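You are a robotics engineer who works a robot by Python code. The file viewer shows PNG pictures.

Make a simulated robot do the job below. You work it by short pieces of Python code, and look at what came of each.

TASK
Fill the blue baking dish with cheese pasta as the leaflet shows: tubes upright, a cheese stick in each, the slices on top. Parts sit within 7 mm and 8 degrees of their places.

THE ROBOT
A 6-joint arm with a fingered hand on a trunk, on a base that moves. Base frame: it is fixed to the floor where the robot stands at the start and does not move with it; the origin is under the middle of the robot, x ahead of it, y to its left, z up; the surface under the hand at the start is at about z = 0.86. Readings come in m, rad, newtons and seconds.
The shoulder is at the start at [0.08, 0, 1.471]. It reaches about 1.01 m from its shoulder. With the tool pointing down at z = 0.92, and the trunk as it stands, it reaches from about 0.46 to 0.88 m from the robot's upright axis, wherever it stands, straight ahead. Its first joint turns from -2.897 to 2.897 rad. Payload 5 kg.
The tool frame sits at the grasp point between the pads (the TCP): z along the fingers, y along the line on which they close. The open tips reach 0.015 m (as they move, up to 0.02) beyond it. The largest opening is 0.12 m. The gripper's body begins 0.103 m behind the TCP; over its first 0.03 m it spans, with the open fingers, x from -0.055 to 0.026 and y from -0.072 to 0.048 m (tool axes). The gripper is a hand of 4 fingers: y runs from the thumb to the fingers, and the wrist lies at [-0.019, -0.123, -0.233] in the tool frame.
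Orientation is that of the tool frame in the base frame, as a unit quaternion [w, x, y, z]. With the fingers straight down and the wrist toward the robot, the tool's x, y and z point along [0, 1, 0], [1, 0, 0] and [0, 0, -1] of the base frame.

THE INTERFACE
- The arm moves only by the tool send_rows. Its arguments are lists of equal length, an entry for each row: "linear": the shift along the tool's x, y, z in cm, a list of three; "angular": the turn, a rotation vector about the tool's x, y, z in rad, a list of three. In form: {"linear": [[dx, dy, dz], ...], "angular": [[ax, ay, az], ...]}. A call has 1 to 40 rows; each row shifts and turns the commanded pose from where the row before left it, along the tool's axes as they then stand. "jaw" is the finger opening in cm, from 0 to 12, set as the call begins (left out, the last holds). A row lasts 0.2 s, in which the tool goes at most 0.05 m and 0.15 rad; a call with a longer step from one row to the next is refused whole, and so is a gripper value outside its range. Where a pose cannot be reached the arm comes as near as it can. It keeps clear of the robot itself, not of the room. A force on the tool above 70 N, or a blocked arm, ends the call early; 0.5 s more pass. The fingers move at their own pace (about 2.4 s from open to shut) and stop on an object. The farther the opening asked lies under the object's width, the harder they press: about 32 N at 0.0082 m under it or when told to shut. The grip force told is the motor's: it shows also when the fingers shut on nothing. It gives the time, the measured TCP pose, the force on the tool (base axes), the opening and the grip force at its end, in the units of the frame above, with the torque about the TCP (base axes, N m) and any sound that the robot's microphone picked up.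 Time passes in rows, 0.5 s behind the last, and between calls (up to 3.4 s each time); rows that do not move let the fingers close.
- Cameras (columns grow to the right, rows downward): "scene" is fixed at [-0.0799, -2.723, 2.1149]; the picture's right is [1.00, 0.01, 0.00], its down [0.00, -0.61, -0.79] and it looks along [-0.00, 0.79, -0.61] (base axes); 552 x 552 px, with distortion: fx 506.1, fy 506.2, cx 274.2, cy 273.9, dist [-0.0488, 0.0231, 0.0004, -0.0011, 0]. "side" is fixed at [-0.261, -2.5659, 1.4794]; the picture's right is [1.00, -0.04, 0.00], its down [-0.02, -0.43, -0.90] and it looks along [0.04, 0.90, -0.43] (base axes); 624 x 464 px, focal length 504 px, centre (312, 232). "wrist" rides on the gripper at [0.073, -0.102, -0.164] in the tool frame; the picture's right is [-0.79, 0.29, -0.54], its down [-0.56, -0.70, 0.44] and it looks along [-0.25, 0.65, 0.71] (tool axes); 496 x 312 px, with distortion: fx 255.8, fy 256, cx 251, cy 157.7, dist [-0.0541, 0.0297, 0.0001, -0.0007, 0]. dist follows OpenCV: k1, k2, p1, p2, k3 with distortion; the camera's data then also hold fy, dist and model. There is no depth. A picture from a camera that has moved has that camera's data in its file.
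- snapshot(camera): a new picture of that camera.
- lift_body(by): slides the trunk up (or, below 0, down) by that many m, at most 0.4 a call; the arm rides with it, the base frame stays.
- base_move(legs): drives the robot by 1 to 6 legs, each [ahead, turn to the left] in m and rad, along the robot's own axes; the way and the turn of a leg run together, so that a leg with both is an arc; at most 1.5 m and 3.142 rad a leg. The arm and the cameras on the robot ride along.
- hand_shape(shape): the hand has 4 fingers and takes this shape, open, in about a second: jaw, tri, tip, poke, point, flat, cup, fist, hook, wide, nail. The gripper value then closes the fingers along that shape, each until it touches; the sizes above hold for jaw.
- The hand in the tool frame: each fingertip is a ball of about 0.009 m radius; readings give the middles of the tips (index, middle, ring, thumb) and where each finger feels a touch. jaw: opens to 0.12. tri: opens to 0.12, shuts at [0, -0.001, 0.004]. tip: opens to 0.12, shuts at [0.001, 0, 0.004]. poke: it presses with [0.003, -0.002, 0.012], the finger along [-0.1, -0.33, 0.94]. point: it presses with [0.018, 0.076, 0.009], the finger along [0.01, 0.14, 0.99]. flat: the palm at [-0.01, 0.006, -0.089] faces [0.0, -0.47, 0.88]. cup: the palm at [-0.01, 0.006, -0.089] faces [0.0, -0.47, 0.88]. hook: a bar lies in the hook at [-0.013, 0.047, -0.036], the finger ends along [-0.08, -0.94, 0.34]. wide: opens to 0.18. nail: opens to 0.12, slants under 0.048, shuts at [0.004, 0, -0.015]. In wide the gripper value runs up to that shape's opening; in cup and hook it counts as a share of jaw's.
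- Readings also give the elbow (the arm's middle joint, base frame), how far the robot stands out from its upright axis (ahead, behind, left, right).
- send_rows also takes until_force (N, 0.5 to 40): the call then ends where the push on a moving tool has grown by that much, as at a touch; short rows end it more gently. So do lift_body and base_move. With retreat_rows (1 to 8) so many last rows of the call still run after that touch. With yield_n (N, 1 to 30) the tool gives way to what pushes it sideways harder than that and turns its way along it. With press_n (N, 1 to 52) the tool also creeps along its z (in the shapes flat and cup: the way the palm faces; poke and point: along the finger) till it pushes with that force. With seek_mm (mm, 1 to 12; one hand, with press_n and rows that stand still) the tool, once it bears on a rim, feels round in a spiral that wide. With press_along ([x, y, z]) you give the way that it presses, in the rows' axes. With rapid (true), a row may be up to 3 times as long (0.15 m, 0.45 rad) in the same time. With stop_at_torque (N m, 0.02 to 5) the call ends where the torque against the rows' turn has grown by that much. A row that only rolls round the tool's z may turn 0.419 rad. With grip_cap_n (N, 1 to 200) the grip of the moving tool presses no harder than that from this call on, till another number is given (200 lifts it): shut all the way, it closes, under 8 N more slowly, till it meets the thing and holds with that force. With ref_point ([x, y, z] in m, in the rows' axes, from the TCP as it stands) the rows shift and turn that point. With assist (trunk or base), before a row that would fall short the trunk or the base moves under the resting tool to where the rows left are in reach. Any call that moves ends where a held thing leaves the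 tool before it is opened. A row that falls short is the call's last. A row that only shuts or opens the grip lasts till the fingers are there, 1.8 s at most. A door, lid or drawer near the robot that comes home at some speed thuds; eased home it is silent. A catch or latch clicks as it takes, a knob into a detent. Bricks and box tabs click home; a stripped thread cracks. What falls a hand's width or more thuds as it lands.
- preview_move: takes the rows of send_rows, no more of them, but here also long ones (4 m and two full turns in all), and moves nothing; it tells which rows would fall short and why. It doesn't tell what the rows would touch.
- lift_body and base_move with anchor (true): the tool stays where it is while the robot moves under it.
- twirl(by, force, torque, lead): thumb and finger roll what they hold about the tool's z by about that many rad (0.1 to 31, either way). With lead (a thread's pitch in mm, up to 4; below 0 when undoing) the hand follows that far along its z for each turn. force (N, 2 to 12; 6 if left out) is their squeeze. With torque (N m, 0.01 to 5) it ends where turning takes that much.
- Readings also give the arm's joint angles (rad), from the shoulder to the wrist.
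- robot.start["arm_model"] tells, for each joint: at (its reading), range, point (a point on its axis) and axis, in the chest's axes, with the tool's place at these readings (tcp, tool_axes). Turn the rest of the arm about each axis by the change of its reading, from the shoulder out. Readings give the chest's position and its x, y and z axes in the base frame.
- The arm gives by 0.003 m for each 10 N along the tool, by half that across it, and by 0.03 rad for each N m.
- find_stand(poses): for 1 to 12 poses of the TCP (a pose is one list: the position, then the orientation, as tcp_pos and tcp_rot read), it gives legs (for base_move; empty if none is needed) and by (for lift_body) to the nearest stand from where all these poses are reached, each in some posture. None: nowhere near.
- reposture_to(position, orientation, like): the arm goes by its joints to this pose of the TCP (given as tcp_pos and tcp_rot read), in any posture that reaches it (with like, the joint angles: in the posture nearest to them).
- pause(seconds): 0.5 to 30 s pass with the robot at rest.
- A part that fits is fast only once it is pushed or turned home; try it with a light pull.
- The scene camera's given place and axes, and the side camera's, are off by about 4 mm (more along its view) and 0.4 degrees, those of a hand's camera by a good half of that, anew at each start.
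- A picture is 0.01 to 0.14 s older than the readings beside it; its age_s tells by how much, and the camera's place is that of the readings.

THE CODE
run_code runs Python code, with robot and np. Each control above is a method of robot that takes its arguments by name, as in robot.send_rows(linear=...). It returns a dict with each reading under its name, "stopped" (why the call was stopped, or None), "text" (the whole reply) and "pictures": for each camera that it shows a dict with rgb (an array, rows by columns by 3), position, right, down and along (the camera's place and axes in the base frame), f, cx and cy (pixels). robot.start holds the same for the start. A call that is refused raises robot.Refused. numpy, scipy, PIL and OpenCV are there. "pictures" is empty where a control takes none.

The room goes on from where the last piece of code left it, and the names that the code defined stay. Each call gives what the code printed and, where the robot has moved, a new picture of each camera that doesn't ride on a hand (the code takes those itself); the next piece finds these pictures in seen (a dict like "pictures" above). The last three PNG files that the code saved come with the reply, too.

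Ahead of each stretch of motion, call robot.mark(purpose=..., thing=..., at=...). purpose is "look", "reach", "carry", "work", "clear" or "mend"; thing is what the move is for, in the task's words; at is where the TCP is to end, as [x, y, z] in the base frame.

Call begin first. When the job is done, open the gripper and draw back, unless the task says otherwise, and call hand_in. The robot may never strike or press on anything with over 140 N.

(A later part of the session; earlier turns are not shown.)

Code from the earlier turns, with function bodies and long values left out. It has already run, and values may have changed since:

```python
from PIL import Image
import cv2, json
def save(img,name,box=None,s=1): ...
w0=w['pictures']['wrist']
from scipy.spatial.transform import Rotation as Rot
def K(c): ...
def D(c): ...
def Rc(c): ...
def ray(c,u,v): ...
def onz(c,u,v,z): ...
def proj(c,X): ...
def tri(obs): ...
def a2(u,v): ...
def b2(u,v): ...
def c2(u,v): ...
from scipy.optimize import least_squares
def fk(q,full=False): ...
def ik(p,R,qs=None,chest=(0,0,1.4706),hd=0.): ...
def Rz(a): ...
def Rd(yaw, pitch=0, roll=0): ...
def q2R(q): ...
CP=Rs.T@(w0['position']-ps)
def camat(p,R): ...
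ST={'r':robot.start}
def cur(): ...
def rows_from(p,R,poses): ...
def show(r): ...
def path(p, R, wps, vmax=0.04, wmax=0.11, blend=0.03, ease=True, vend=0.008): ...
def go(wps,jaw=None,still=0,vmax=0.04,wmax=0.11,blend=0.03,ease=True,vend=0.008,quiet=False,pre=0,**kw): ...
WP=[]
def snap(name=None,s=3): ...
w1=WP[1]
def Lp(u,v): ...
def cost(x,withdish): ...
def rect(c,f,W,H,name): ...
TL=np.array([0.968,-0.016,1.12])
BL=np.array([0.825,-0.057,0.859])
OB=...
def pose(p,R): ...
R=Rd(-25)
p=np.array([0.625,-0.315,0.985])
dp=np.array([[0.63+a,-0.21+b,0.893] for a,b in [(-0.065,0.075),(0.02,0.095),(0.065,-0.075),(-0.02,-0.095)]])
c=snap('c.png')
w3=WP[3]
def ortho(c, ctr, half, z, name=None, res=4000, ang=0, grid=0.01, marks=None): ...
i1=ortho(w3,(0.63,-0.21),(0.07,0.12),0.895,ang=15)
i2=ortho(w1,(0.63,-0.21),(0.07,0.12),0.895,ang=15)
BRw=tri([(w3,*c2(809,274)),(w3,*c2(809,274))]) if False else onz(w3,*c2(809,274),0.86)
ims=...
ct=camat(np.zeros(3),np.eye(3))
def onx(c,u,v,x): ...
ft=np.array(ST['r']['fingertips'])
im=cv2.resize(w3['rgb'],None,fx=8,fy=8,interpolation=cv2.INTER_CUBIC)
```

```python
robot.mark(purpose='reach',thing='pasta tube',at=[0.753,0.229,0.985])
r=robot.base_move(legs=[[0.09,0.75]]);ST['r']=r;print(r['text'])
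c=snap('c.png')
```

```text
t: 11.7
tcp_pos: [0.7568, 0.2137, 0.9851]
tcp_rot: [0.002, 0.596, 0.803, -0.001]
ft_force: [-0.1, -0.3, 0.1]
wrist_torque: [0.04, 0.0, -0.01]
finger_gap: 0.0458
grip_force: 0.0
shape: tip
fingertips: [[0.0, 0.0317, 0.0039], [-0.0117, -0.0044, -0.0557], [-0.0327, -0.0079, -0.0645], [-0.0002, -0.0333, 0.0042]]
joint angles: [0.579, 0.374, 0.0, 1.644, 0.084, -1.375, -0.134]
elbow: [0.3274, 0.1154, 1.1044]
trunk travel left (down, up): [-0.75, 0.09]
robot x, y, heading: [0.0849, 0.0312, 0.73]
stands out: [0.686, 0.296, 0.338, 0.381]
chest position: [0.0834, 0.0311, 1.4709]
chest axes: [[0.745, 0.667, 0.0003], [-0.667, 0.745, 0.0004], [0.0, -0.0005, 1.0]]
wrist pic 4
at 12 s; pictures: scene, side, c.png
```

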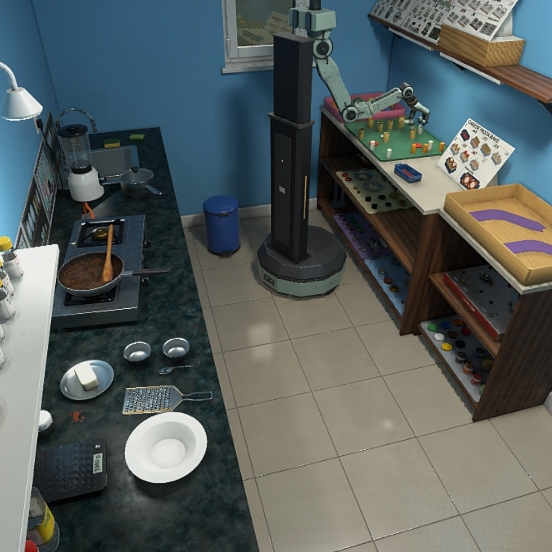

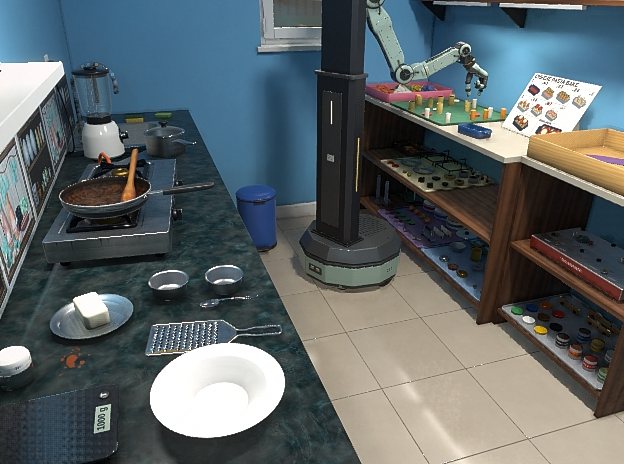

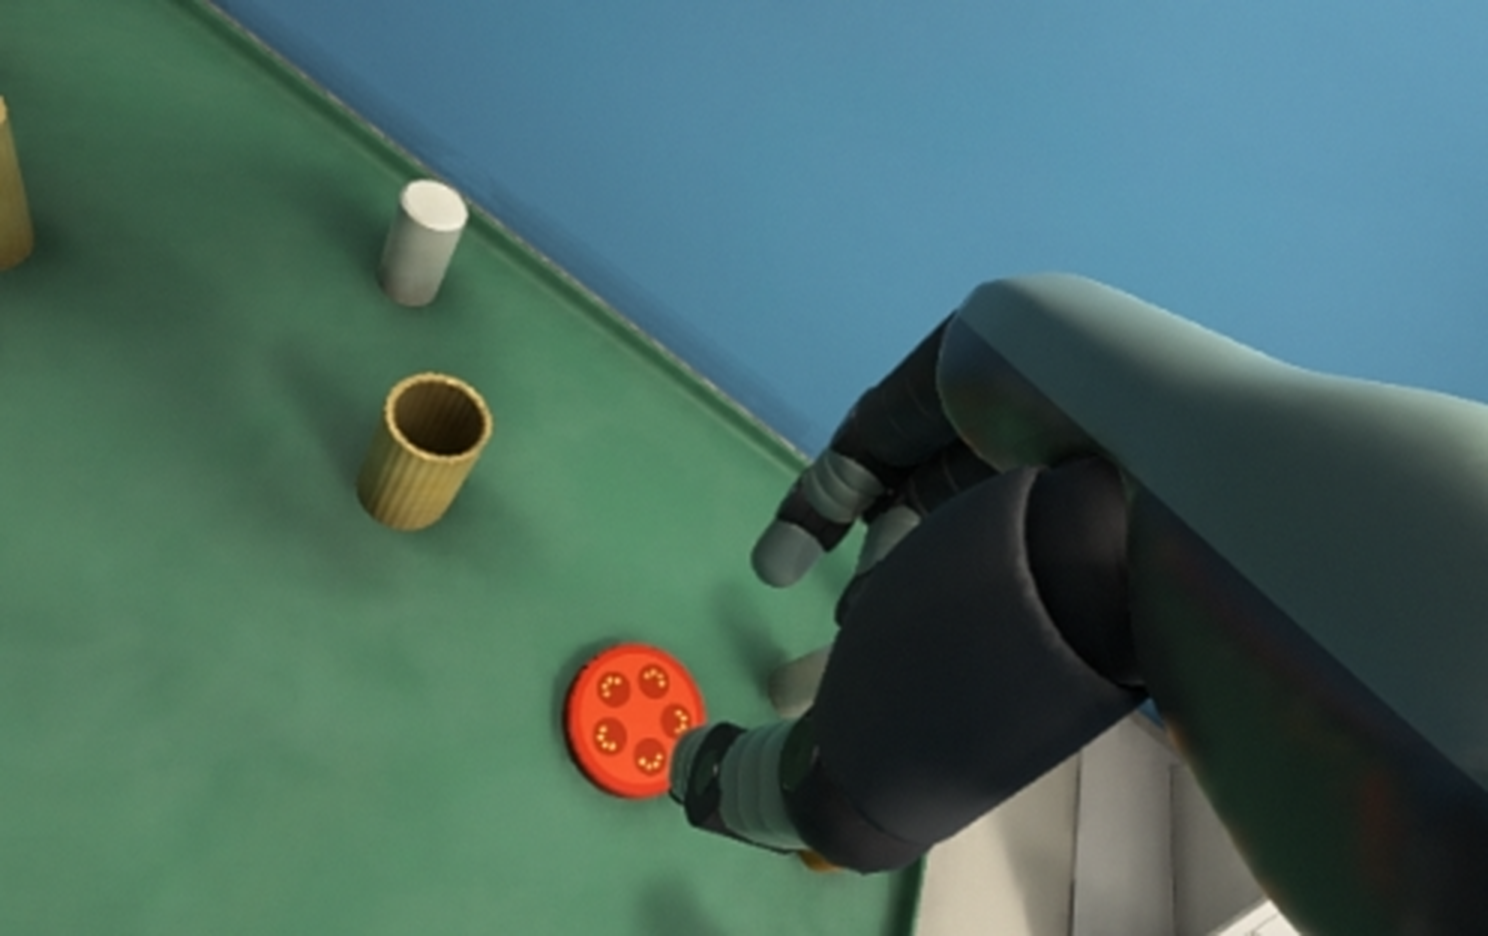

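```python
from scipy.ndimage import map_coordinates, gaussian_filter1d
TH=np.zeros(6)
def cor(c,th=None,sh=None):
    th=TH if th is None else th
    M=Rc(c);M2=M@Rot.from_rotvec(th[3:]).as_matrix();d=dict(c)
    pos=np.array(c['position'])+M@th[:3]
    if sh is not None:
        Q=Rot.from_rotvec([0,0,sh[2]]).as_matrix();pos=Q@(pos-[0.6,0.1,0])+[0.6+sh[0],0.1+sh[1],0];M2=Q@M2
    d.update(position=pos,right=M2[:,0],down=M2[:,1],along=M2[:,2]);return d
def rays(c,uv):
    p=cv2.undistortPoints(np.array(uv,float).reshape(-1,1,2),K(c),D(c))[:,0]
    return np.c_[p,np.ones(len(p))]@Rc(c).T
def onzs(c,uv,z):
    d=rays(c,uv);o=np.array(c['position']);return o+d*((z-o[2])/d[:,2])[:,None]
def samp(img,uv): return map_coordinates(img,[uv[:,1],uv[:,0]],order=3,mode='nearest')
def feat(c,kind):
    f=c['rgb'].astype(float)
    if kind in('tube',): return 0.6*f[...,0]+0.4*f[...,1]-0.0*f[...,2]
    if kind in('W','M'): return f.mean(2)
    if kind=='O': return 0.5*f[...,0]+0.5*f[...,1]
    if kind=='T': return f[...,0]-0.5*f[...,1]
def circ_fit(xy,r=None):
    c0=xy.mean(0)
    if r is None:
        s=least_squares(lambda x:np.linalg.norm(xy-x[:2],axis=1)-x[2],np.r_[c0,0.015],loss='soft_l1',f_scale=0.0003).x
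    else:
        s=np.r_[least_squares(lambda x:np.linalg.norm(xy-x,axis=1)-r,c0,loss='soft_l1',f_scale=0.0003).x,r]
    return s,np.linalg.norm(xy-s[:2],axis=1)-s[2]
def ring(c,xy,z,r,kind,search=0.006,arc=None,fixr=False):
    img=feat(c,kind);an=np.radians(np.arange(0,360,6)) if arc is None else np.radians(np.arange(arc[0],arc[1],5));U=np.c_[np.cos(an),np.sin(an),0*an]
    ctr=np.array([xy[0],xy[1],z],float)
    def S_(X): return map_coordinates(img,proj(c,X)[:,::-1].T,order=1,mode='nearest')
    best=None
    g=np.arange(-search,search+1e-9,0.0005);G=np.array([(a,b,0) for a in g for b in g])
    def val(rr): return S_((ctr+G[:,None,:]+rr*U[None]).reshape(-1,3)).reshape(len(G),-1)
    if kind=='tube': v=val(r);sc=np.clip(np.minimum(v-val(r-0.0025),(v-val(r+0.0025))+15),-20,50).mean(1)
    else: sc=np.clip(val(r-0.0012)-val(r+0.0012),-10,40).mean(1)
    ctr=ctr+G[np.argmax(sc)]
    for it in range(2):
        rr=r+np.arange(-0.002,0.00201,0.0001)
        X=(ctr+rr[None,:,None]*U[:,None,:]);uv=proj(c,X.reshape(-1,3));V=samp(img,uv).reshape(len(an),-1)
        V=gaussian_filter1d(V,2,axis=1,mode='nearest')
        F=V if kind=='tube' else -np.gradient(V,axis=1)
        j=np.argmax(F,1);uvs=uv.reshape(len(an),-1,2)[np.arange(len(an)),j]
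        ok=(j>2)&(j<len(rr)-3)&(uvs[:,0]>1)&(uvs[:,0]<494)&(uvs[:,1]>1)&(uvs[:,1]<310)
        if kind!='tube': ok&=F[np.arange(len(an)),j]>0.5
        pts=X[np.arange(len(an)),j][ok];uvs=uvs[ok]
        s,res=circ_fit(pts[:,:2],r if fixr else None);keep=np.abs(res)<0.0007
        s,res=circ_fit(pts[keep,:2],r if fixr else None);uvs=uvs[keep];ctr[:2]=s[:2]
    return dict(c=ctr.copy(),r=s[2],rms=res.std(),n=len(uvs),uv=uvs)
def kind(n): return n[0] if len(n)==2 and n[0] in 'WOTM' else 'tube'
ZT=dict(tube=0.918,W=0.912,O=0.912,T=0.870,M=0.868);RR=dict(tube=0.0158,W=0.0125,O=0.0125,T=0.029,M=0.02)
OBS=[]
def tile(c,f,s=8,h=22):
    m=proj(c,f['c'])[0];x0,y0=int(m[0])-h,int(m[1])-h
    im=cv2.warpAffine(c['rgb'],np.array([[s,0,-x0*s+s/2-.5],[0,s,-y0*s+s/2-.5]],float),(2*h*s,2*h*s),flags=cv2.INTER_CUBIC)
    for u,v in f['uv']: cv2.circle(im,(int((u-x0+.5)*s),int((v-y0+.5)*s)),1,(255,0,255),-1)
    return im
def sheet(ims,name,n=4):
    ims=list(ims)
    while len(ims)%n: ims.append(np.zeros_like(ims[0]))
    Image.fromarray(np.vstack([np.hstack(ims[i:i+n]) for i in range(0,len(ims),n)])).save(name)
ims=[]
for i,ns in [(0,['A','B','C','D','E','F','W1','M1','M2']),(1,['F','W1','T1','W2','O1','O2','O3','W3']),(4,['F','W1','T1'])]:
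    for n in ns:
        k=kind(n);f=ring(WP[i],OB[n],ZT[k],RR[k],k,search=0.009);OBS.append((i,n,f['uv']));print(i,n,f['c'],round(f['r'],4),round(f['rms']*1000,2),f['n']);ims.append(tile(WP[i],f,5,28))
sheet(ims,'a.png',5)
```

```text
0 A [0.7435 0.5454 0.918 ] 0.0159 0.2 60
0 B [0.7197 0.4765 0.918 ] 0.0159 0.15 60
0 C [0.6525 0.4742 0.918 ] 0.0159 0.14 60
0 D [0.5801 0.4343 0.918 ] 0.016 0.09 60
0 E [0.5284 0.4968 0.918 ] 0.016 0.18 60
0 F [0.7717 0.3243 0.918 ] 0.016 0.21 60
0 W1 [0.8374 0.401  0.912 ] 0.0124 0.28 54
0 M1 [0.7935 0.6047 0.868 ] 0.0203 0.27 52
0 M2 [0.5928 0.3349 0.868 ] 0.0202 0.19 60
1 F [0.7712 0.325  0.918 ] 0.0158 0.19 60
1 W1 [0.8366 0.4016 0.912 ] 0.0128 0.31 55
1 T1 [0.7747 0.1991 0.87  ] 0.0293 0.24 59
1 W2 [0.8397 0.1519 0.912 ] 0.0129 0.23 54
1 O1 [0.9046 0.1277 0.912 ] 0.0126 0.26 55
1 O2 [0.7987 0.1048 0.912 ] 0.0127 0.22 60
1 O3 [0.727  0.0986 0.912 ] 0.0126 0.25 56
1 W3 [0.5668 0.0262 0.912 ] 0.0127 0.16 45
4 F [0.7725 0.3264 0.918 ] 0.016 0.16 60
4 W1 [0.8384 0.4037 0.912 ] 0.0128 0.24 54
4 T1 [0.7754 0.1988 0.87  ] 0.0293 0.24 52
at 12 s; pictures: a.png
```

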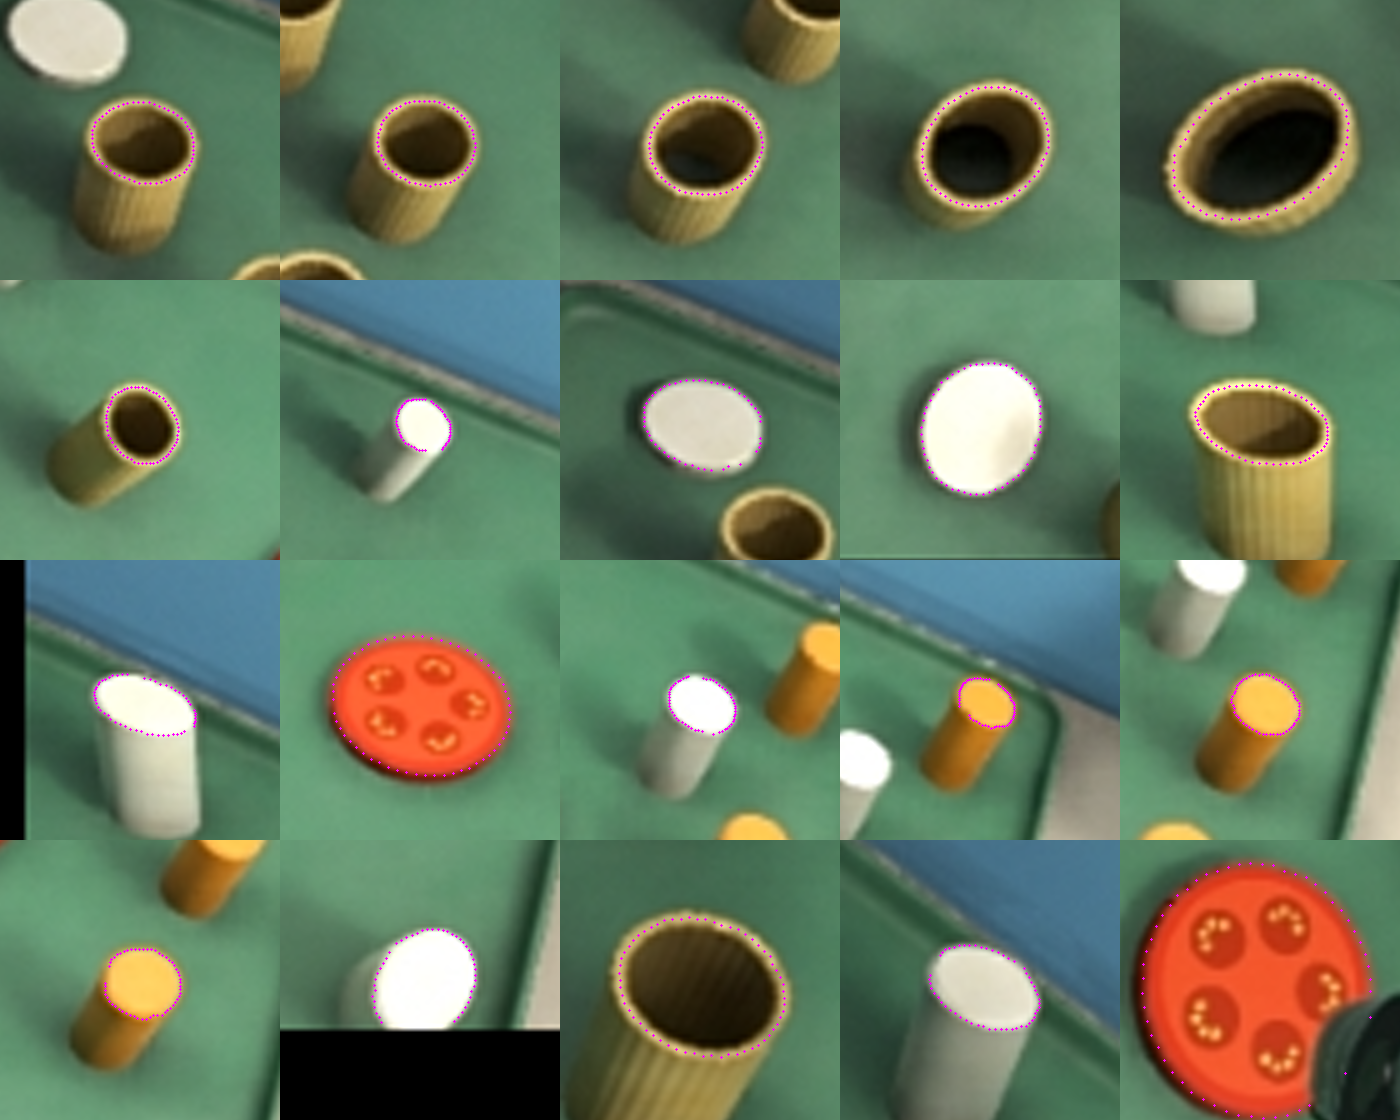

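```python
OBS=[]
def addobs(i,n,f,c):
    OBS.append(dict(i=i,n=n,uv=proj(c,f['c'])[0],ar=f['r']/np.linalg.norm(f['c']-c['position'])))
for i,ns in [(0,['A','B','C','D','E','F','W1','M1','M2']),(1,['F','W1','T1','W2','O1','O2','O3','W3']),(4,['F','W1','T1'])]:
    for n in ns:
        k=kind(n);f=ring(WP[i],OB[n],ZT[k],RR[k],k,search=0.009);addobs(i,n,f,WP[i])
TIPS=[(np.array([0.0,0.0317,0.0039]),np.array([(1600+480-3.5)/8,(1000+490-3.5)/8]),0.7),(np.array([-0.0002,-0.0333,0.0042]),np.array([(1600+279-3.5)/8,(1000+1030-3.5)/8]),1.2)]
XY={k:np.array(v[:2],float) for k,v in OB.items()}
PTS=[]  # free 3D points: list of (init, [(i,u,v)...])
def kind(n):
    if n.startswith('t'): return 'dtube'
    return n[0] if len(n)==2 and n[0] in 'WOTM' else 'tube'
def fproj(c,X):
    q=(np.atleast_2d(X)-c['position'])@Rc(c);x=q[:,0]/q[:,2];y=q[:,1]/q[:,2];k1,k2,p1,p2,k3=D(c);r2=x*x+y*y;f=1+k1*r2+k2*r2*r2
    return np.c_[c['cx']+c['f']*(x*f+2*p1*x*y+p2*(r2+2*x*x)),c['cy']+c.get('fy',c['f'])*(y*f+p1*(r2+2*y*y)+2*p2*x*y)]
def BA(verbose=True,tips=True):
    global TH
    names=sorted({o['n'] for o in OBS});pics=sorted({o['i'] for o in OBS});zk=lambda n:{'O':'W'}.get(kind(n),kind(n));kinds=sorted({zk(n) for n in names})
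    def unpack(x):
        th=x[:6];j=6;xy={n:x[j+2*a:j+2*a+2] for a,n in enumerate(names)};j+=2*len(names)
        z={k:x[j+a] for a,k in enumerate(kinds)};j+=len(kinds);rr={k:x[j+a] for a,k in enumerate(kinds)};j+=len(kinds)
        dp={i:x[j+6*a:j+6*a+6] for a,i in enumerate(pics)};return th,xy,z,rr,dp
    def f(x,dbg=False):
        th,xy,z,rr,dp=unpack(x);res=[th[:3]/0.0025,th[3:]/0.0045];cams={}
        for i in pics: cams[i]=cor(WP[i],th+dp[i]);res+=[dp[i][:3]/0.0003,dp[i][3:]/0.001]
        for o in OBS:
            X=np.r_[xy[o['n']],z[zk(o['n'])]];c=cams[o['i']];e=fproj(c,X)[0]-o['uv'];dd=np.linalg.norm(X-c['position']);er=(o['ar']*dd-rr[zk(o['n'])])/dd*256
            res+=[e/0.2,[er/0.12]]
            if dbg: print(o['i'],o['n'],np.round(e,2),round(er,2))
        for k in kinds: res.append([(z[k]-ZT[k])/0.005])
        if tips:
          for X,uv,s in TIPS:
            e=fproj(cor(ct,th),X)[0]-uv;res.append(e/s)
            if dbg: print('tip',e)
        return np.concatenate(res)
    x0=np.r_[TH,np.concatenate([XY[n] for n in names]),[ZT[k] for k in kinds],[RR[k] for k in kinds],np.zeros(6*len(pics))]
    r=least_squares(f,x0,x_scale=0.001,loss='soft_l1',f_scale=2)
    th,xy,z,rr,dp=unpack(r.x);sd=np.sqrt(np.diag(np.linalg.inv(r.jac.T@r.jac)));s=unpack(sd)
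    if verbose: f(r.x,True)
    print('cost',r.cost,'th',th*1000,'sd',s[0]*1000);print('z',{k:(round(float(z[k]),4),round(float(s[2][k]),4)) for k in z},'r',{k:round(float(v),4) for k,v in rr.items()})
    print({n:np.round(v,4).tolist() for n,v in xy.items()})
    return th,xy,z,rr
_=BA(False,tips=False)
th,xy,z,rr=BA()
```

```text
cost 3.16098131787135 th [-1.3503  0.3941  0.2359  1.9738 -2.5486  1.6905] sd [2.1553 2.2157 2.1097 2.7477 2.7858 2.302 ]
z {'M': (0.868, 0.005), 'T': (0.8724, 0.0022), 'W': (0.9131, 0.0022), 'tube': (0.9185, 0.0021)} r {'M': 0.0202, 'T': 0.029, 'W': 0.0126, 'tube': 0.0159}
{'A': [0.7426, 0.5477], 'B': [0.7188, 0.4789], 'C': [0.6518, 0.4765], 'D': [0.5796, 0.4367], 'E': [0.528, 0.4989], 'F': [0.7705, 0.3274], 'M1': [0.7929, 0.6074], 'M2': [0.5925, 0.3378], 'O1': [0.9027, 0.1304], 'O2': [0.7972, 0.1074], 'O3': [0.7258, 0.1012], 'T1': [0.7727, 0.2012], 'W1': [0.8356, 0.4039], 'W2': [0.8382, 0.1544], 'W3': [0.5664, 0.029]}
0 A [-0.  0.] 0.0
0 B [ 0. -0.] -0.0
0 C [ 0. -0.] -0.01
0 D [-0.  0.] 0.02
0 E [0. 0.] 0.01
0 F [0.01 0.01] 0.03
0 W1 [-0.03 -0.01] -0.14
0 M1 [-0.  0.] 0.05
0 M2 [ 0. -0.] -0.05
1 F [ 0.06 -0.02] -0.04
1 W1 [-0.02 -0.09] 0.08
1 T1 [-0.02  0.09] 0.08
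1 W2 [-0.  0.] 0.1
1 O1 [ 0. -0.] -0.04
1 O2 [ 0. -0.] -0.0
1 O3 [ 0. -0.] -0.04
1 W3 [ 0. -0.] -0.01
4 F [-0.05 -0.  ] -0.01
4 W1 [0.02 0.08] 0.03
4 T1 [ 0.03 -0.04] -0.04
tip [-0.2505 -0.6686]
tip [0.6434 1.0807]
cost 4.766019642322751 th [-1.0927 -1.8302 -0.0766  1.9836 -4.0851  1.1242] sd [0.6858 0.9072 1.8322 2.4611 2.2455 2.2257]
z {'M': (0.868, 0.005), 'T': (0.8734, 0.002), 'W': (0.9142, 0.0017), 'tube': (0.9196, 0.0017)} r {'M': 0.0202, 'T': 0.029, 'W': 0.0126, 'tube': 0.0159}
{'A': [0.7434, 0.5495], 'B': [0.7197, 0.4806], 'C': [0.6527, 0.4781], 'D': [0.5805, 0.4382], 'E': [0.5289, 0.5004], 'F': [0.7714, 0.3292], 'M1': [0.7942, 0.6096], 'M2': [0.5936, 0.3391], 'O1': [0.9036, 0.1321], 'O2': [0.7982, 0.1091], 'O3': [0.7268, 0.1028], 'T1': [0.7736, 0.2029], 'W1': [0.8364, 0.4057], 'W2': [0.8391, 0.1561], 'W3': [0.5674, 0.0304]}
at 12 s; pictures: none, as the robot has not moved
```

```python
def adopt(th,xy,z,rr):
    global TH
    TH=th.copy();XY.update({k:v.copy() for k,v in xy.items()});ZT.update(z);ZT['O']=ZT['W']
adopt(th,xy,z,rr)
def chest():
    r=ST['r'];return dict(chest=r['chest position'],hd=np.arctan2(r['chest axes'][0][1],r['chest axes'][0][0]))
def shoulder():
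    r=ST['r'];return np.array(r['chest position'])+0.08*np.array(r['chest axes'][0])
def radial(xy):
    d=np.array(xy[:2])-shoulder()[:2];return np.degrees(np.arctan2(d[1],d[0])),np.linalg.norm(d)
def ikc(p,R):
    a=radial(p)[0];ch=chest();return ik(p,R,[ch['hd']-np.radians(a),0.4,0,1.5,0,-1.3,0],**ch)
for n in OB:
    a,rr_=radial(XY[n]);q,e=ikc((*XY[n],OB[n][2]),Rd(a));print(n,round(a),round(rr_,3),q,round(e,4))
p=np.r_[XY['F'],0.945]
robot.mark(purpose='reach',thing='pasta tube',at=[*XY['F'],0.913])
r=go([((*XY['F'],0.965),Rd(12)),(p,Rd(12))],jaw=5.0,still=1)
c=snap('c.png');cc=cor(c)
f=ring(cc,XY['F'],ZT['tube'],RR['tube'],'tube');print(f['c'],f['r'],f['n'],f['rms']);sheet([tile(cc,f,8,40)],'a.png',1)
print(r['fingertips'])
```

```text
A 38 0.759 [ 0.1016  0.7209  0.      0.8292  0.0232 -0.9047 -0.0386] 0.0
B 34 0.7 [ 0.1618  0.5177  0.      1.1915  0.023  -1.0639 -0.0379] 0.0
C 38 0.644 [ 0.1096  0.3658  0.      1.4364  0.0243 -1.157  -0.0394] 0.0
D 39 0.563 [ 0.0942  0.1654  0.      1.7224  0.0279 -1.2427 -0.0441] 0.0
E 47 0.567 [-0.0492  0.1767  0.      1.7074  0.0276 -1.239  -0.0437] 0.0
F 21 0.674 [ 0.3939  0.4462  0.      1.3098  0.0235 -1.1107 -0.0384] 0.0
G 23 0.482 [ 0.3889 -0.0272  0.      1.9534  0.0337 -1.2814 -0.0526] 0.0
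H 38 0.378 [ 0.1359 -0.2871  0.      2.1935  0.0477 -1.2624 -0.075 ] 0.0
W1 25 0.764 [ 0.3265  0.7442  0.      0.7734  0.0236 -0.8722 -0.0393] 0.0
W2 6 0.7 [ 0.6612  0.5175  0.      1.1803  0.0232 -1.0524 -0.0383] 0.0
W3 -7 0.428 [ 0.9202 -0.1623  0.      2.0766  0.0398 -1.2697 -0.0625] 0.0
W4 9 0.344 [ 0.6582 -0.3774  0.      2.246   0.0556 -1.2251 -0.0885] 0.0
O1 4 0.762 [ 0.6978  0.7343  0.      0.7921  0.0235 -0.881  -0.0392] 0.0
O2 2 0.656 [ 0.7289  0.3949  0.      1.3797  0.0241 -1.1293 -0.0393] 0.0
O3 2 0.584 [ 0.7407  0.2148  0.      1.6442  0.0268 -1.2138 -0.0429] 0.0
O4 50 0.613 [-0.1099  0.287   0.      1.5422  0.0256 -1.1841 -0.0411] 0.0
T1 11 0.642 [ 0.5818  0.3526  0.      1.3278  0.026  -1.0351 -0.0431] 0.0
T2 16 0.372 [ 0.5201 -0.3187  0.      2.0869  0.0515 -1.1245 -0.0841] 0.0
M1 39 0.837 [ 0.0757  0.98    0.      0.208   0.0118 -0.4781 -0.0259] 0.0479
M2 29 0.518 [ 0.2648  0.0398  0.      1.7475  0.0323 -1.1424 -0.0525] 0.0
dish -31 0.569 [ 1.3175  0.1804  0.      1.7027  0.0276 -1.2378 -0.0437] 0.0
{'t': 13.5, 'stopped': None, 'tcp_pos': [0.7719, 0.3305, 0.9443], 'tcp_rot': [-0.001, 0.628, 0.778, 0.0], 'ft_force': [0.9, 0.0, -1.0], 'finger_gap': 0.05, 'grip_force': 0.0}
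 err mm [ 0.5  1.3 -0.7] deg [0.07 0.09 0.18] rows 8
wrist pic 5
[0.7724 0.3285 0.9196] 0.015885712371042374 60 0.00020385421985818787
[[-0.0006, 0.0339, 0.0046], [-0.0117, -0.0044, -0.0557], [-0.0327, -0.0079, -0.0645], [-0.0004, -0.0353, 0.0038]]
at 13 s; pictures: scene, side, c.png, a.png
```

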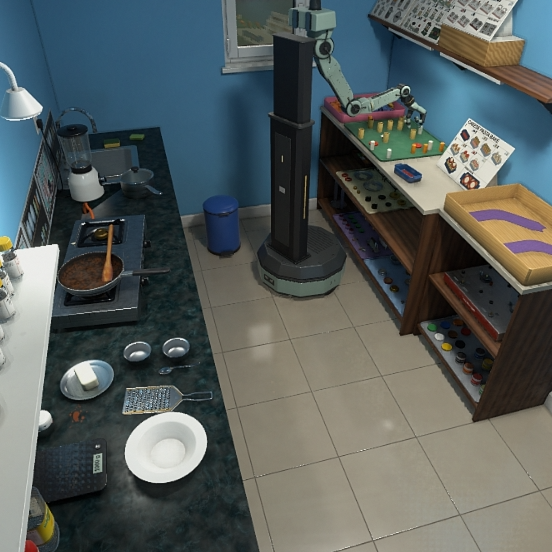

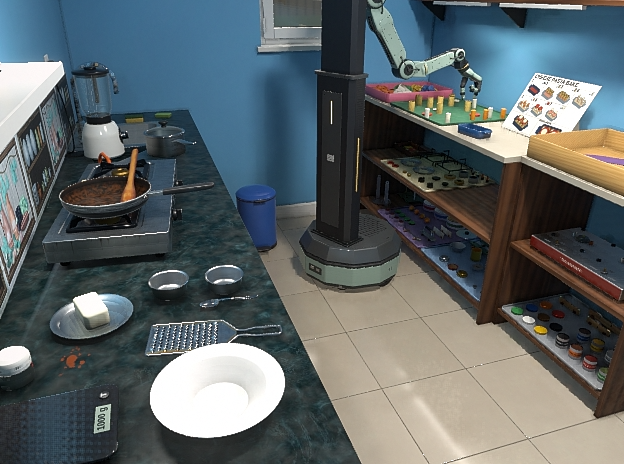

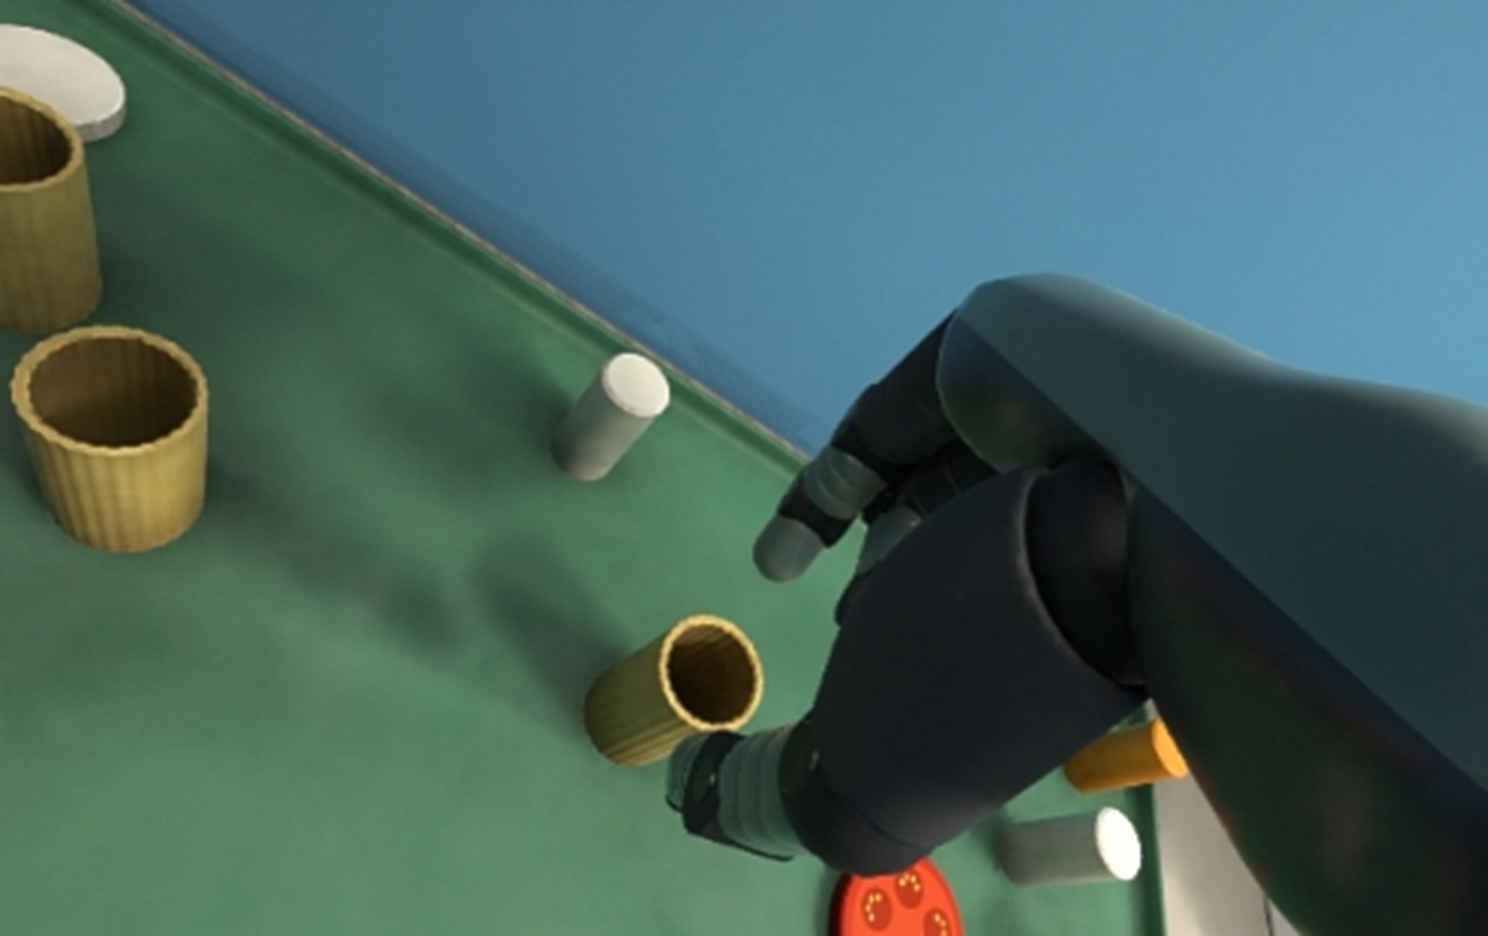

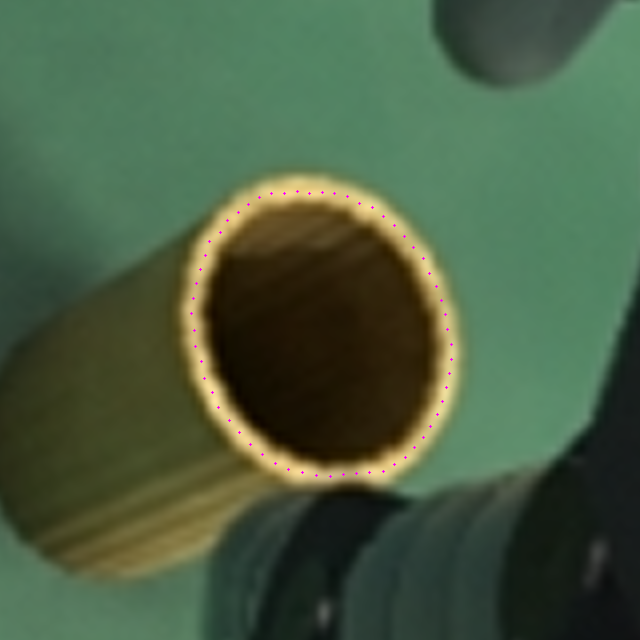

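```python
def obs(i,ns,search=0.004,name='a.png',add=True,**kw):
    cc=cor(WP[i]);ims=[];out={}
    for n in ns:
        k=kind(n);kk='tube' if k=='dtube' else k
        try: f=ring(cc,XY[n],ZT[k],RR[k],kk,search=search,**kw)
        except Exception as e: print(n,'fail',e);continue
        print(i,n,f['c'],'d',np.round(1000*(f['c'][:2]-XY[n]),1),'r',round(f['r'],4),'rms',round(f['rms']*1000,2),f['n']);ims.append(tile(cc,f,4,40));out[n]=f
        if add: addobs(i,n,f,cc)
    if name and ims: sheet(ims,name,min(4,len(ims)))
    return out
obs(5,['F','B','W1','W2'])
th,xy,z,rr=BA(False);adopt(th,xy,z,rr)
R=Rd(12);tgt=np.r_[XY['F'],ZT['tube']-0.006]-R@np.array([-0.0003,-0.0007,0])
r=go([(tgt,R)],still=1,vmax=0.015)
print(r['fingertips'])
```

```text
5 F [0.7724 0.3285 0.9196] d [ 1.  -0.7] r 0.0159 rms 0.2 60
5 B [0.7208 0.4806 0.9196] d [ 1.1 -0.1] r 0.0157 rms 0.29 59
5 W1 [0.8374 0.4054 0.9142] d [ 1.  -0.4] r 0.0126 rms 0.21 54
5 W2 [0.8404 0.1546 0.9142] d [ 1.3 -1.5] r 0.0129 rms 0.26 56
cost 7.15498117357003 th [-1.1933 -1.7344 -0.511   2.8713 -3.046   2.7853] sd [0.5944 0.8291 1.7073 2.0844 1.5945 1.7991]
z {'M': (0.868, 0.005), 'T': (0.8742, 0.0019), 'W': (0.9153, 0.0015), 'tube': (0.9206, 0.0015)} r {'M': 0.0203, 'T': 0.029, 'W': 0.0126, 'tube': 0.0158}
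{'A': [0.7439, 0.5493], 'B': [0.7203, 0.4806], 'C': [0.6531, 0.4782], 'D': [0.5809, 0.4384], 'E': [0.5294, 0.5006], 'F': [0.7715, 0.3291], 'M1': [0.7956, 0.6097], 'M2': [0.5941, 0.3392], 'O1': [0.9033, 0.1321], 'O2': [0.7979, 0.1091], 'O3': [0.7265, 0.1029], 'T1': [0.7737, 0.203], 'W1': [0.8366, 0.4055], 'W2': [0.8389, 0.1561], 'W3': [0.5673, 0.0309]}
{'t': 14.4, 'stopped': None, 'tcp_pos': [0.7726, 0.3294, 0.9138], 'tcp_rot': [0.001, 0.632, 0.775, 0.003], 'ft_force': [-0.2, 0.4, 0.2], 'finger_gap': 0.05, 'grip_force': 0.1}
 err mm [ 0.5 -0.1 -0.8] deg [ 0.2  -0.31 -0.39] rows 4
[[-0.0006, 0.0339, 0.0046], [-0.0117, -0.0044, -0.0557], [-0.0327, -0.0079, -0.0645], [-0.0004, -0.0353, 0.0038]]
at 14 s; pictures: scene, side, a.png
```

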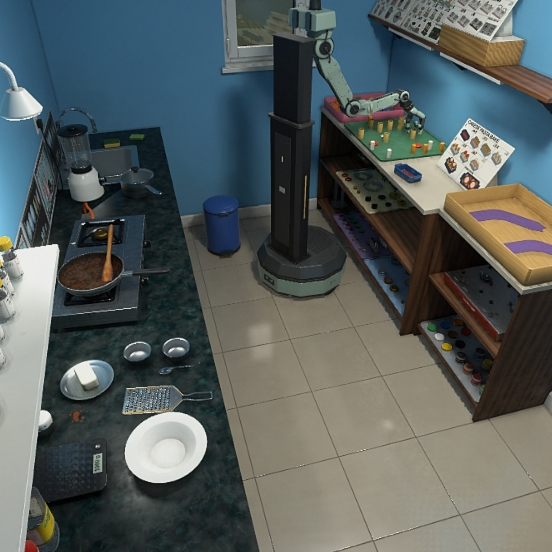

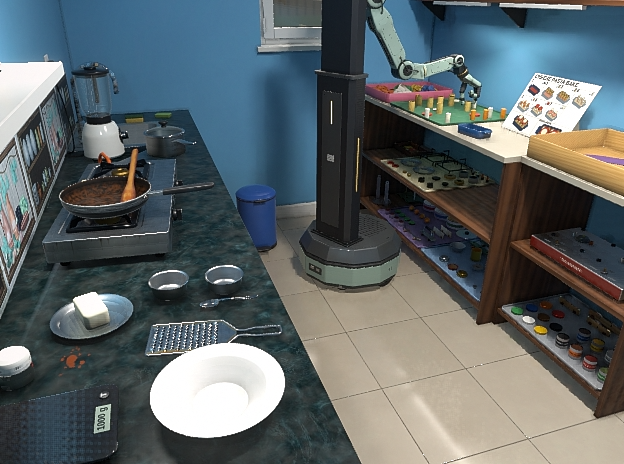

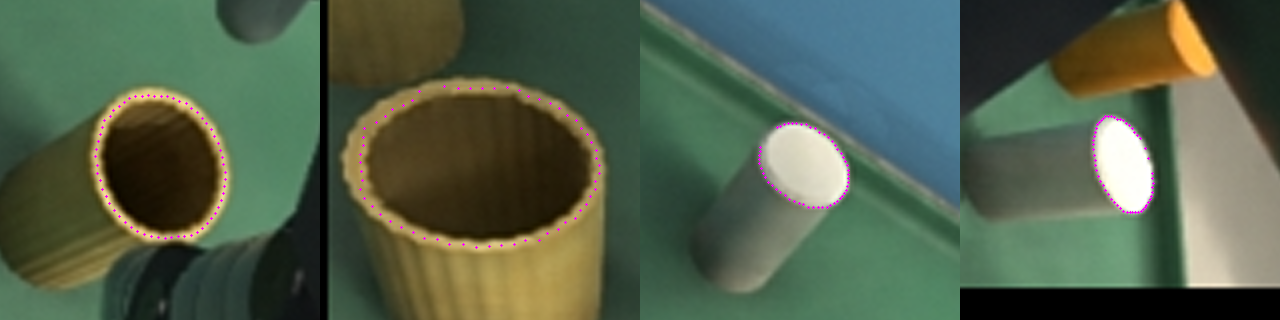

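```python
c=snap();f0=obs(len(WP)-1,['F','W1','B'],name='a.png')
r=go([],still=1,jaw=0,grip_cap_n=8);print(r['text'])
c=snap('c.png');f1=obs(len(WP)-1,['F'],name='b.png',add=False)
p,R=cur();print('in tool',R.T@(f1['F']['c']-p))
```

```text
wrist pic 6
6 F [0.7726 0.3282 0.9206] d [ 1.  -0.8] r 0.0161 rms 0.19 50
6 W1 [0.8377 0.4052 0.9153] d [ 1.2 -0.3] r 0.0127 rms 0.29 53
6 B [0.7208 0.4808 0.9206] d [0.5 0.2] r 0.0161 rms 0.15 42
{'t': 16.3, 'stopped': None, 'tcp_pos': [0.7725, 0.3293, 0.9139], 'tcp_rot': [0.001, 0.632, 0.775, 0.003], 'ft_force': [0.7, 0.7, 0.3], 'finger_gap': 0.0311, 'grip_force': 7.9}
 err mm [-0.1 -0.1  0.1] deg [0. 0. 0.] rows 1
t: 16.3
tcp_pos: [0.7725, 0.3293, 0.9139]
tcp_rot: [0.001, 0.632, 0.775, 0.003]
ft_force: [0.7, 0.7, 0.3]
mean force: [-0.13, 0.02, -0.07]
wrist_torque: [0.0, -0.01, -0.01]
finger_gap: 0.0311
grip_force: 7.9
shape: tip
fingertips: [[0.0013, 0.0239, 0.0041], [-0.0111, -0.0039, -0.0641], [-0.033, -0.0082, -0.0716], [-0.0001, -0.0231, 0.0019]]
touch: [[0.0013, 0.0179, 0.0041], -, -, [0.0, -0.0146, 0.0031]]
joint angles: [0.358, 0.443, 0.0, 1.321, -0.112, -1.122, 0.182]
elbow: [0.3421, 0.1624, 1.1211]
joints allow a turn about the tool's z of: [1.396, -1.396]
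trunk travel left (down, up): [-0.75, 0.09]
robot x, y, heading: [0.0848, 0.0312, 0.73]
stands out: [0.769, 0.296, 0.338, 0.338]
chest position: [0.0837, 0.0315, 1.4711]
chest axes: [[0.7454, 0.6667, -0.0001], [-0.6667, 0.7454, 0.0001], [0.0001, 0.0, 1.0]]
wrist pic 7
7 F [0.7757 0.3287 0.9206] d [ 4.2 -0.3] r 0.0159 rms 0.31 55
in tool [-0.0012  0.0031 -0.0066]
at 16 s; pictures: scene, side, a.png, c.png, b.png
```

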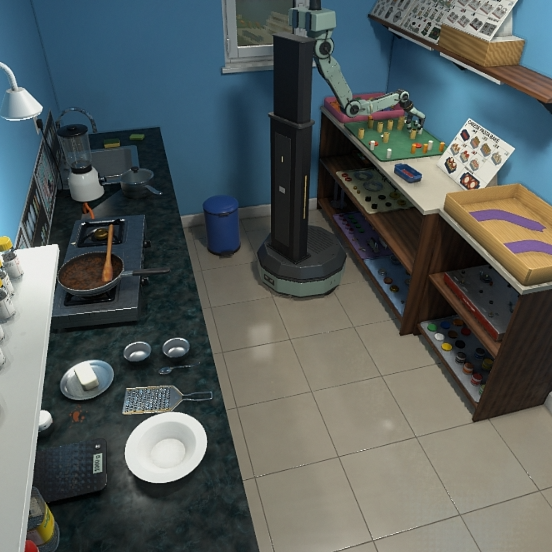

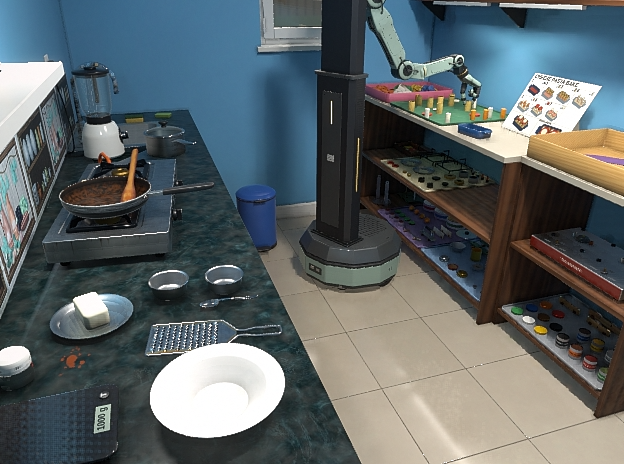

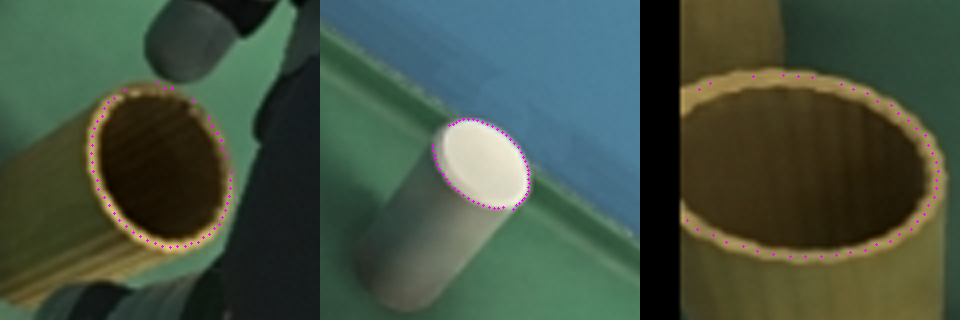

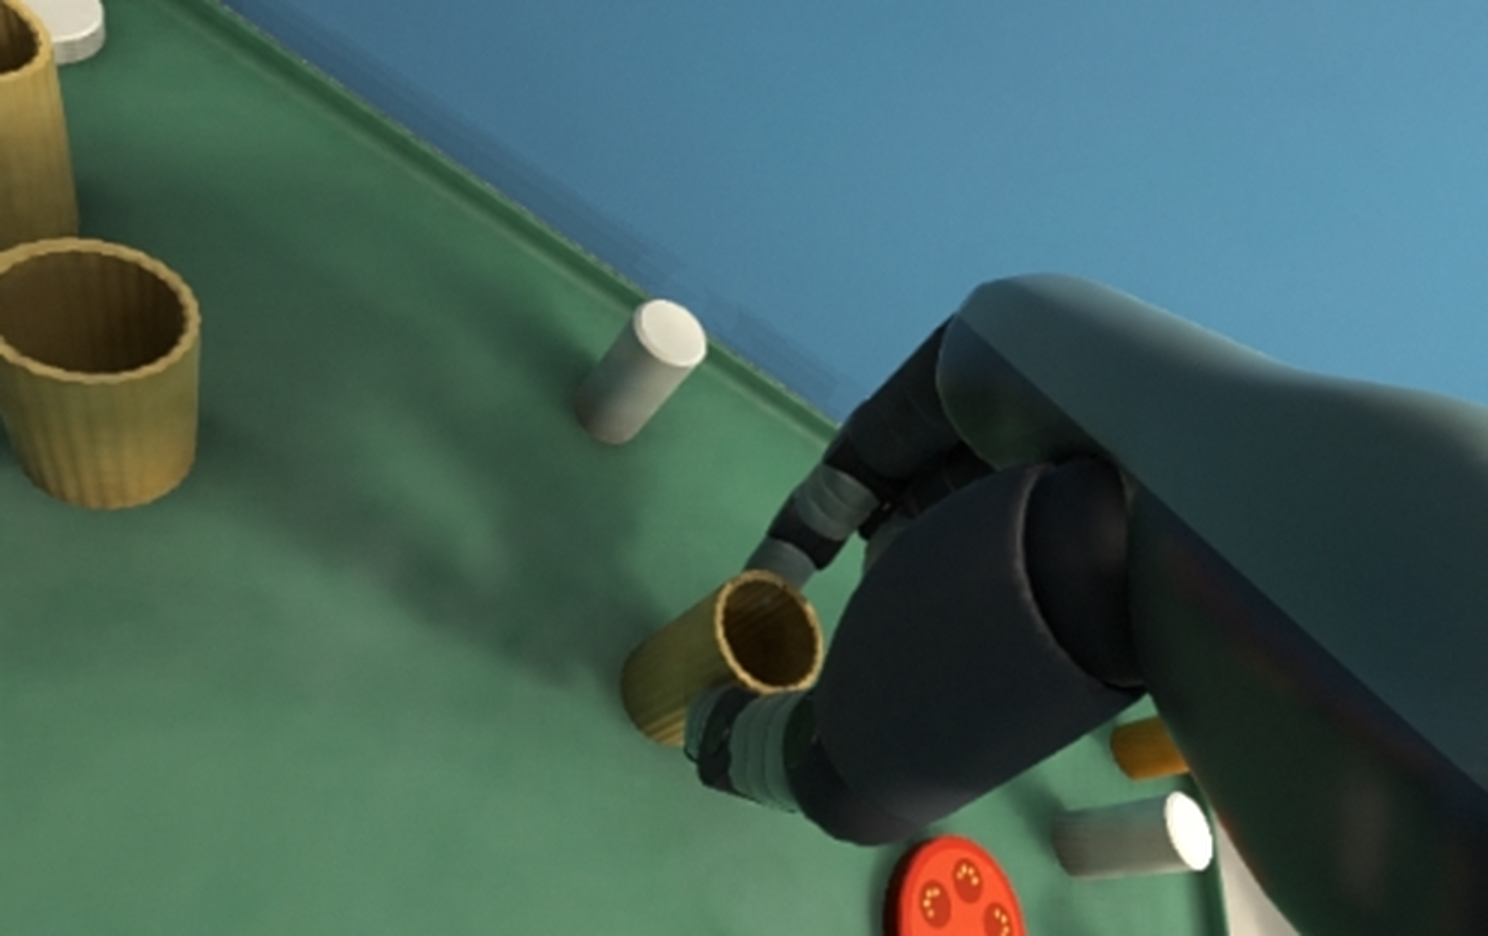

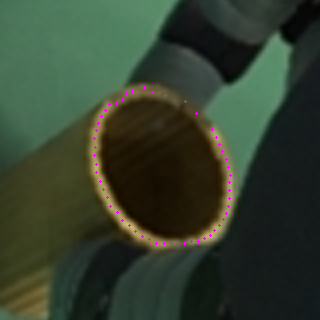

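```python
def cyl_pts(c,top,ax,L,r):
    # silhouette sample points (3D) and outward normals, for side lines and visible bottom arc; ax points from top to bottom
    ax=ax/np.linalg.norm(ax);v=c['position']-top;vp=v-ax*(v@ax);d=np.linalg.norm(vp);e1=vp/d;e2=np.cross(ax,e1)
    a=np.arccos(min(r/d,1));X=[];N=[];lab=[]
    for sg in(1,-1):
        n=np.cos(a)*e1+sg*np.sin(a)*e2
        for t in np.linspace(0.06,0.96,16): X.append(top+ax*L*t+r*n);N.append(n);lab.append(0 if sg>0 else 1)
    for b in np.linspace(-a,a,26)[1:-1]:
        n=np.cos(b)*e1+np.sin(b)*e2;X.append(top+ax*L+r*n);N.append(n);lab.append(2)
    return np.array(X),np.array(N),np.array(lab)
def handmask(c,uv):
    return np.zeros(len(uv),bool)
def cylfit(c,top,ax,L,r,rim_uv,rrim,free='xyzab',w=2.5,mask=None,name=None,tube=True,zsd=0.003):
    img=cv2.cvtColor(c['rgb'],cv2.COLOR_RGB2LAB).astype(float)*[0.5,1.5,1.5]
    top=np.array(top,float);ax=np.array(ax,float)/np.linalg.norm(ax);u1=np.cross(ax,[0,1,0.]);u1/=np.linalg.norm(u1);u2=np.cross(ax,u1)
    x=np.zeros(7);keys='xyzabLr';m=np.array([k in free for k in keys])
    def mod(x):
        a=ax+u1*x[3]*20+u2*x[4]*20;return top+x[:3],a/np.linalg.norm(a),L+x[5],r+x[6]
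    rd=rays(c,rim_uv)
    for it,ww in enumerate([w,w*0.6,1.2]):
        X,N,lab=cyl_pts(c,*mod(x));uv=fproj(c,X);T=np.zeros_like(uv)
        for l in range(3): T[lab==l]=np.gradient(uv[lab==l],axis=0)
        n2=np.c_[T[:,1],-T[:,0]];n2/=np.linalg.norm(n2,axis=1)[:,None]
        s=np.arange(-ww-1,ww+1.01,0.1);Q=uv[:,None]+s[None,:,None]*n2[:,None]
        V=np.stack([samp(img[...,k],Q.reshape(-1,2)).reshape(len(uv),-1) for k in range(3)],-1)
        G=np.linalg.norm(np.gradient(gaussian_filter1d(V,4,axis=1,mode='nearest'),axis=1),axis=2)*10
        j=np.argmax(G[:,10:-10],1)+10;E=Q[np.arange(len(uv)),j];ok=(G[np.arange(len(uv)),j]>4)&(j>10)&(j<len(s)-11)
        if mask is not None: ok&=~mask[np.clip(np.round(E[:,1]).astype(int),0,311),np.clip(np.round(E[:,0]).astype(int),0,495)]
        def f(y):
            xx=x.copy();xx[m]=y;t,a,LL,rr_=mod(xx);X2=cyl_pts(c,t,a,LL,rr_)[0]
            e=((fproj(c,X2)-E)*n2).sum(1)[ok]
            P_=c['position']+rd*(((t-c['position'])@a)/(rd@a))[:,None]
            er=(np.linalg.norm(P_-t,axis=1)-rrim)*256/np.linalg.norm(t-c['position'])
            return np.r_[e,er,0.3*xx[2]/zsd]
        s_=least_squares(f,x[m],x_scale=0.001,loss='cauchy',f_scale=0.35);x[m]=s_.x
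    t,a,LL,rr_=mod(x)
    X=cyl_pts(c,t,a,LL,rr_)[0];uv=fproj(c,X);m_=fproj(c,t+a*LL/2)[0];h=48;sc=6;x0,y0=int(m_[0])-h,int(m_[1])-h
    im=cv2.warpAffine(c['rgb'],np.array([[sc,0,-x0*sc+sc/2-.5],[0,sc,-y0*sc+sc/2-.5]],float),(2*h*sc,2*h*sc),flags=cv2.INTER_CUBIC)
    e1=np.cross(a,[0,1,0.]);e1/=np.linalg.norm(e1);e2=np.cross(a,e1);an=np.linspace(0,6.28,40)[:,None]
    for (u,v),o in list(zip(uv,ok))+[(q,True) for q in fproj(c,t+rrim*(np.cos(an)*e1+np.sin(an)*e2))]: cv2.circle(im,(int((u-x0+.5)*sc),int((v-y0+.5)*sc)),2 if o else 1,(255,0,255) if o else (0,255,255),-1)
    return dict(top=t,ax=a,L=LL,r=rr_,bot=t+a*LL,n=[int(ok[lab==l].sum()) for l in range(3)],im=im,rms=float(np.median(np.abs(s_.fun))))
def pf(g): print({k:(np.round(v,4) if k!='n' else v) for k,v in g.items() if k!='im'})
HM=np.zeros((312,496),np.uint8);cv2.fillPoly(HM,[np.array([(226,232),(234,226),(243,224),(256,229),(269,226),(276,205),(290,180),(330,150),(495,150),(495,311),(270,311),(226,262)])],1);HM=HM>0
ims=[]
for i in(4,5,6,7):
    cc=cor(WP[i]);f=ring(cc,XY['F'],ZT['tube'],RR['tube'],'tube')
    g=cylfit(cc,f['c'],[0,0,-1],0.055,0.017,f['uv'],0.0159,free='xyLr' if i<6 else 'xyzab',mask=HM if i>=5 else None,w=3.5);pf(g);ims.append(g['im'])
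sheet(ims,'a.png',2)
```

```text
{'top': array([0.7713, 0.3293, 0.9206]), 'ax': array([ 0.,  0., -1.]), 'L': np.float64(0.0556), 'r': np.float64(0.017), 'bot': array([0.7713, 0.3293, 0.8649]), 'n': [13, 16, 24], 'rms': np.float64(0.0977)}
{'top': array([0.7719, 0.3288, 0.9206]), 'ax': array([ 0.,  0., -1.]), 'L': np.float64(0.0559), 'r': np.float64(0.0171), 'bot': array([0.7719, 0.3288, 0.8646]), 'n': [14, 6, 24], 'rms': np.float64(0.1145)}
{'top': array([0.7712, 0.3288, 0.9224]), 'ax': array([-0.0008,  0.006 , -1.    ]), 'L': np.float64(0.055), 'r': np.float64(0.017), 'bot': array([0.7712, 0.3291, 0.8674]), 'n': [14, 0, 22], 'rms': np.float64(0.1204)}
{'top': array([0.7744, 0.3293, 0.9222]), 'ax': array([-0.0296, -0.0018, -0.9996]), 'L': np.float64(0.055), 'r': np.float64(0.017), 'bot': array([0.7728, 0.3292, 0.8673]), 'n': [15, 0, 22], 'rms': np.float64(0.1685)}
at 16 s; pictures: a.png
```

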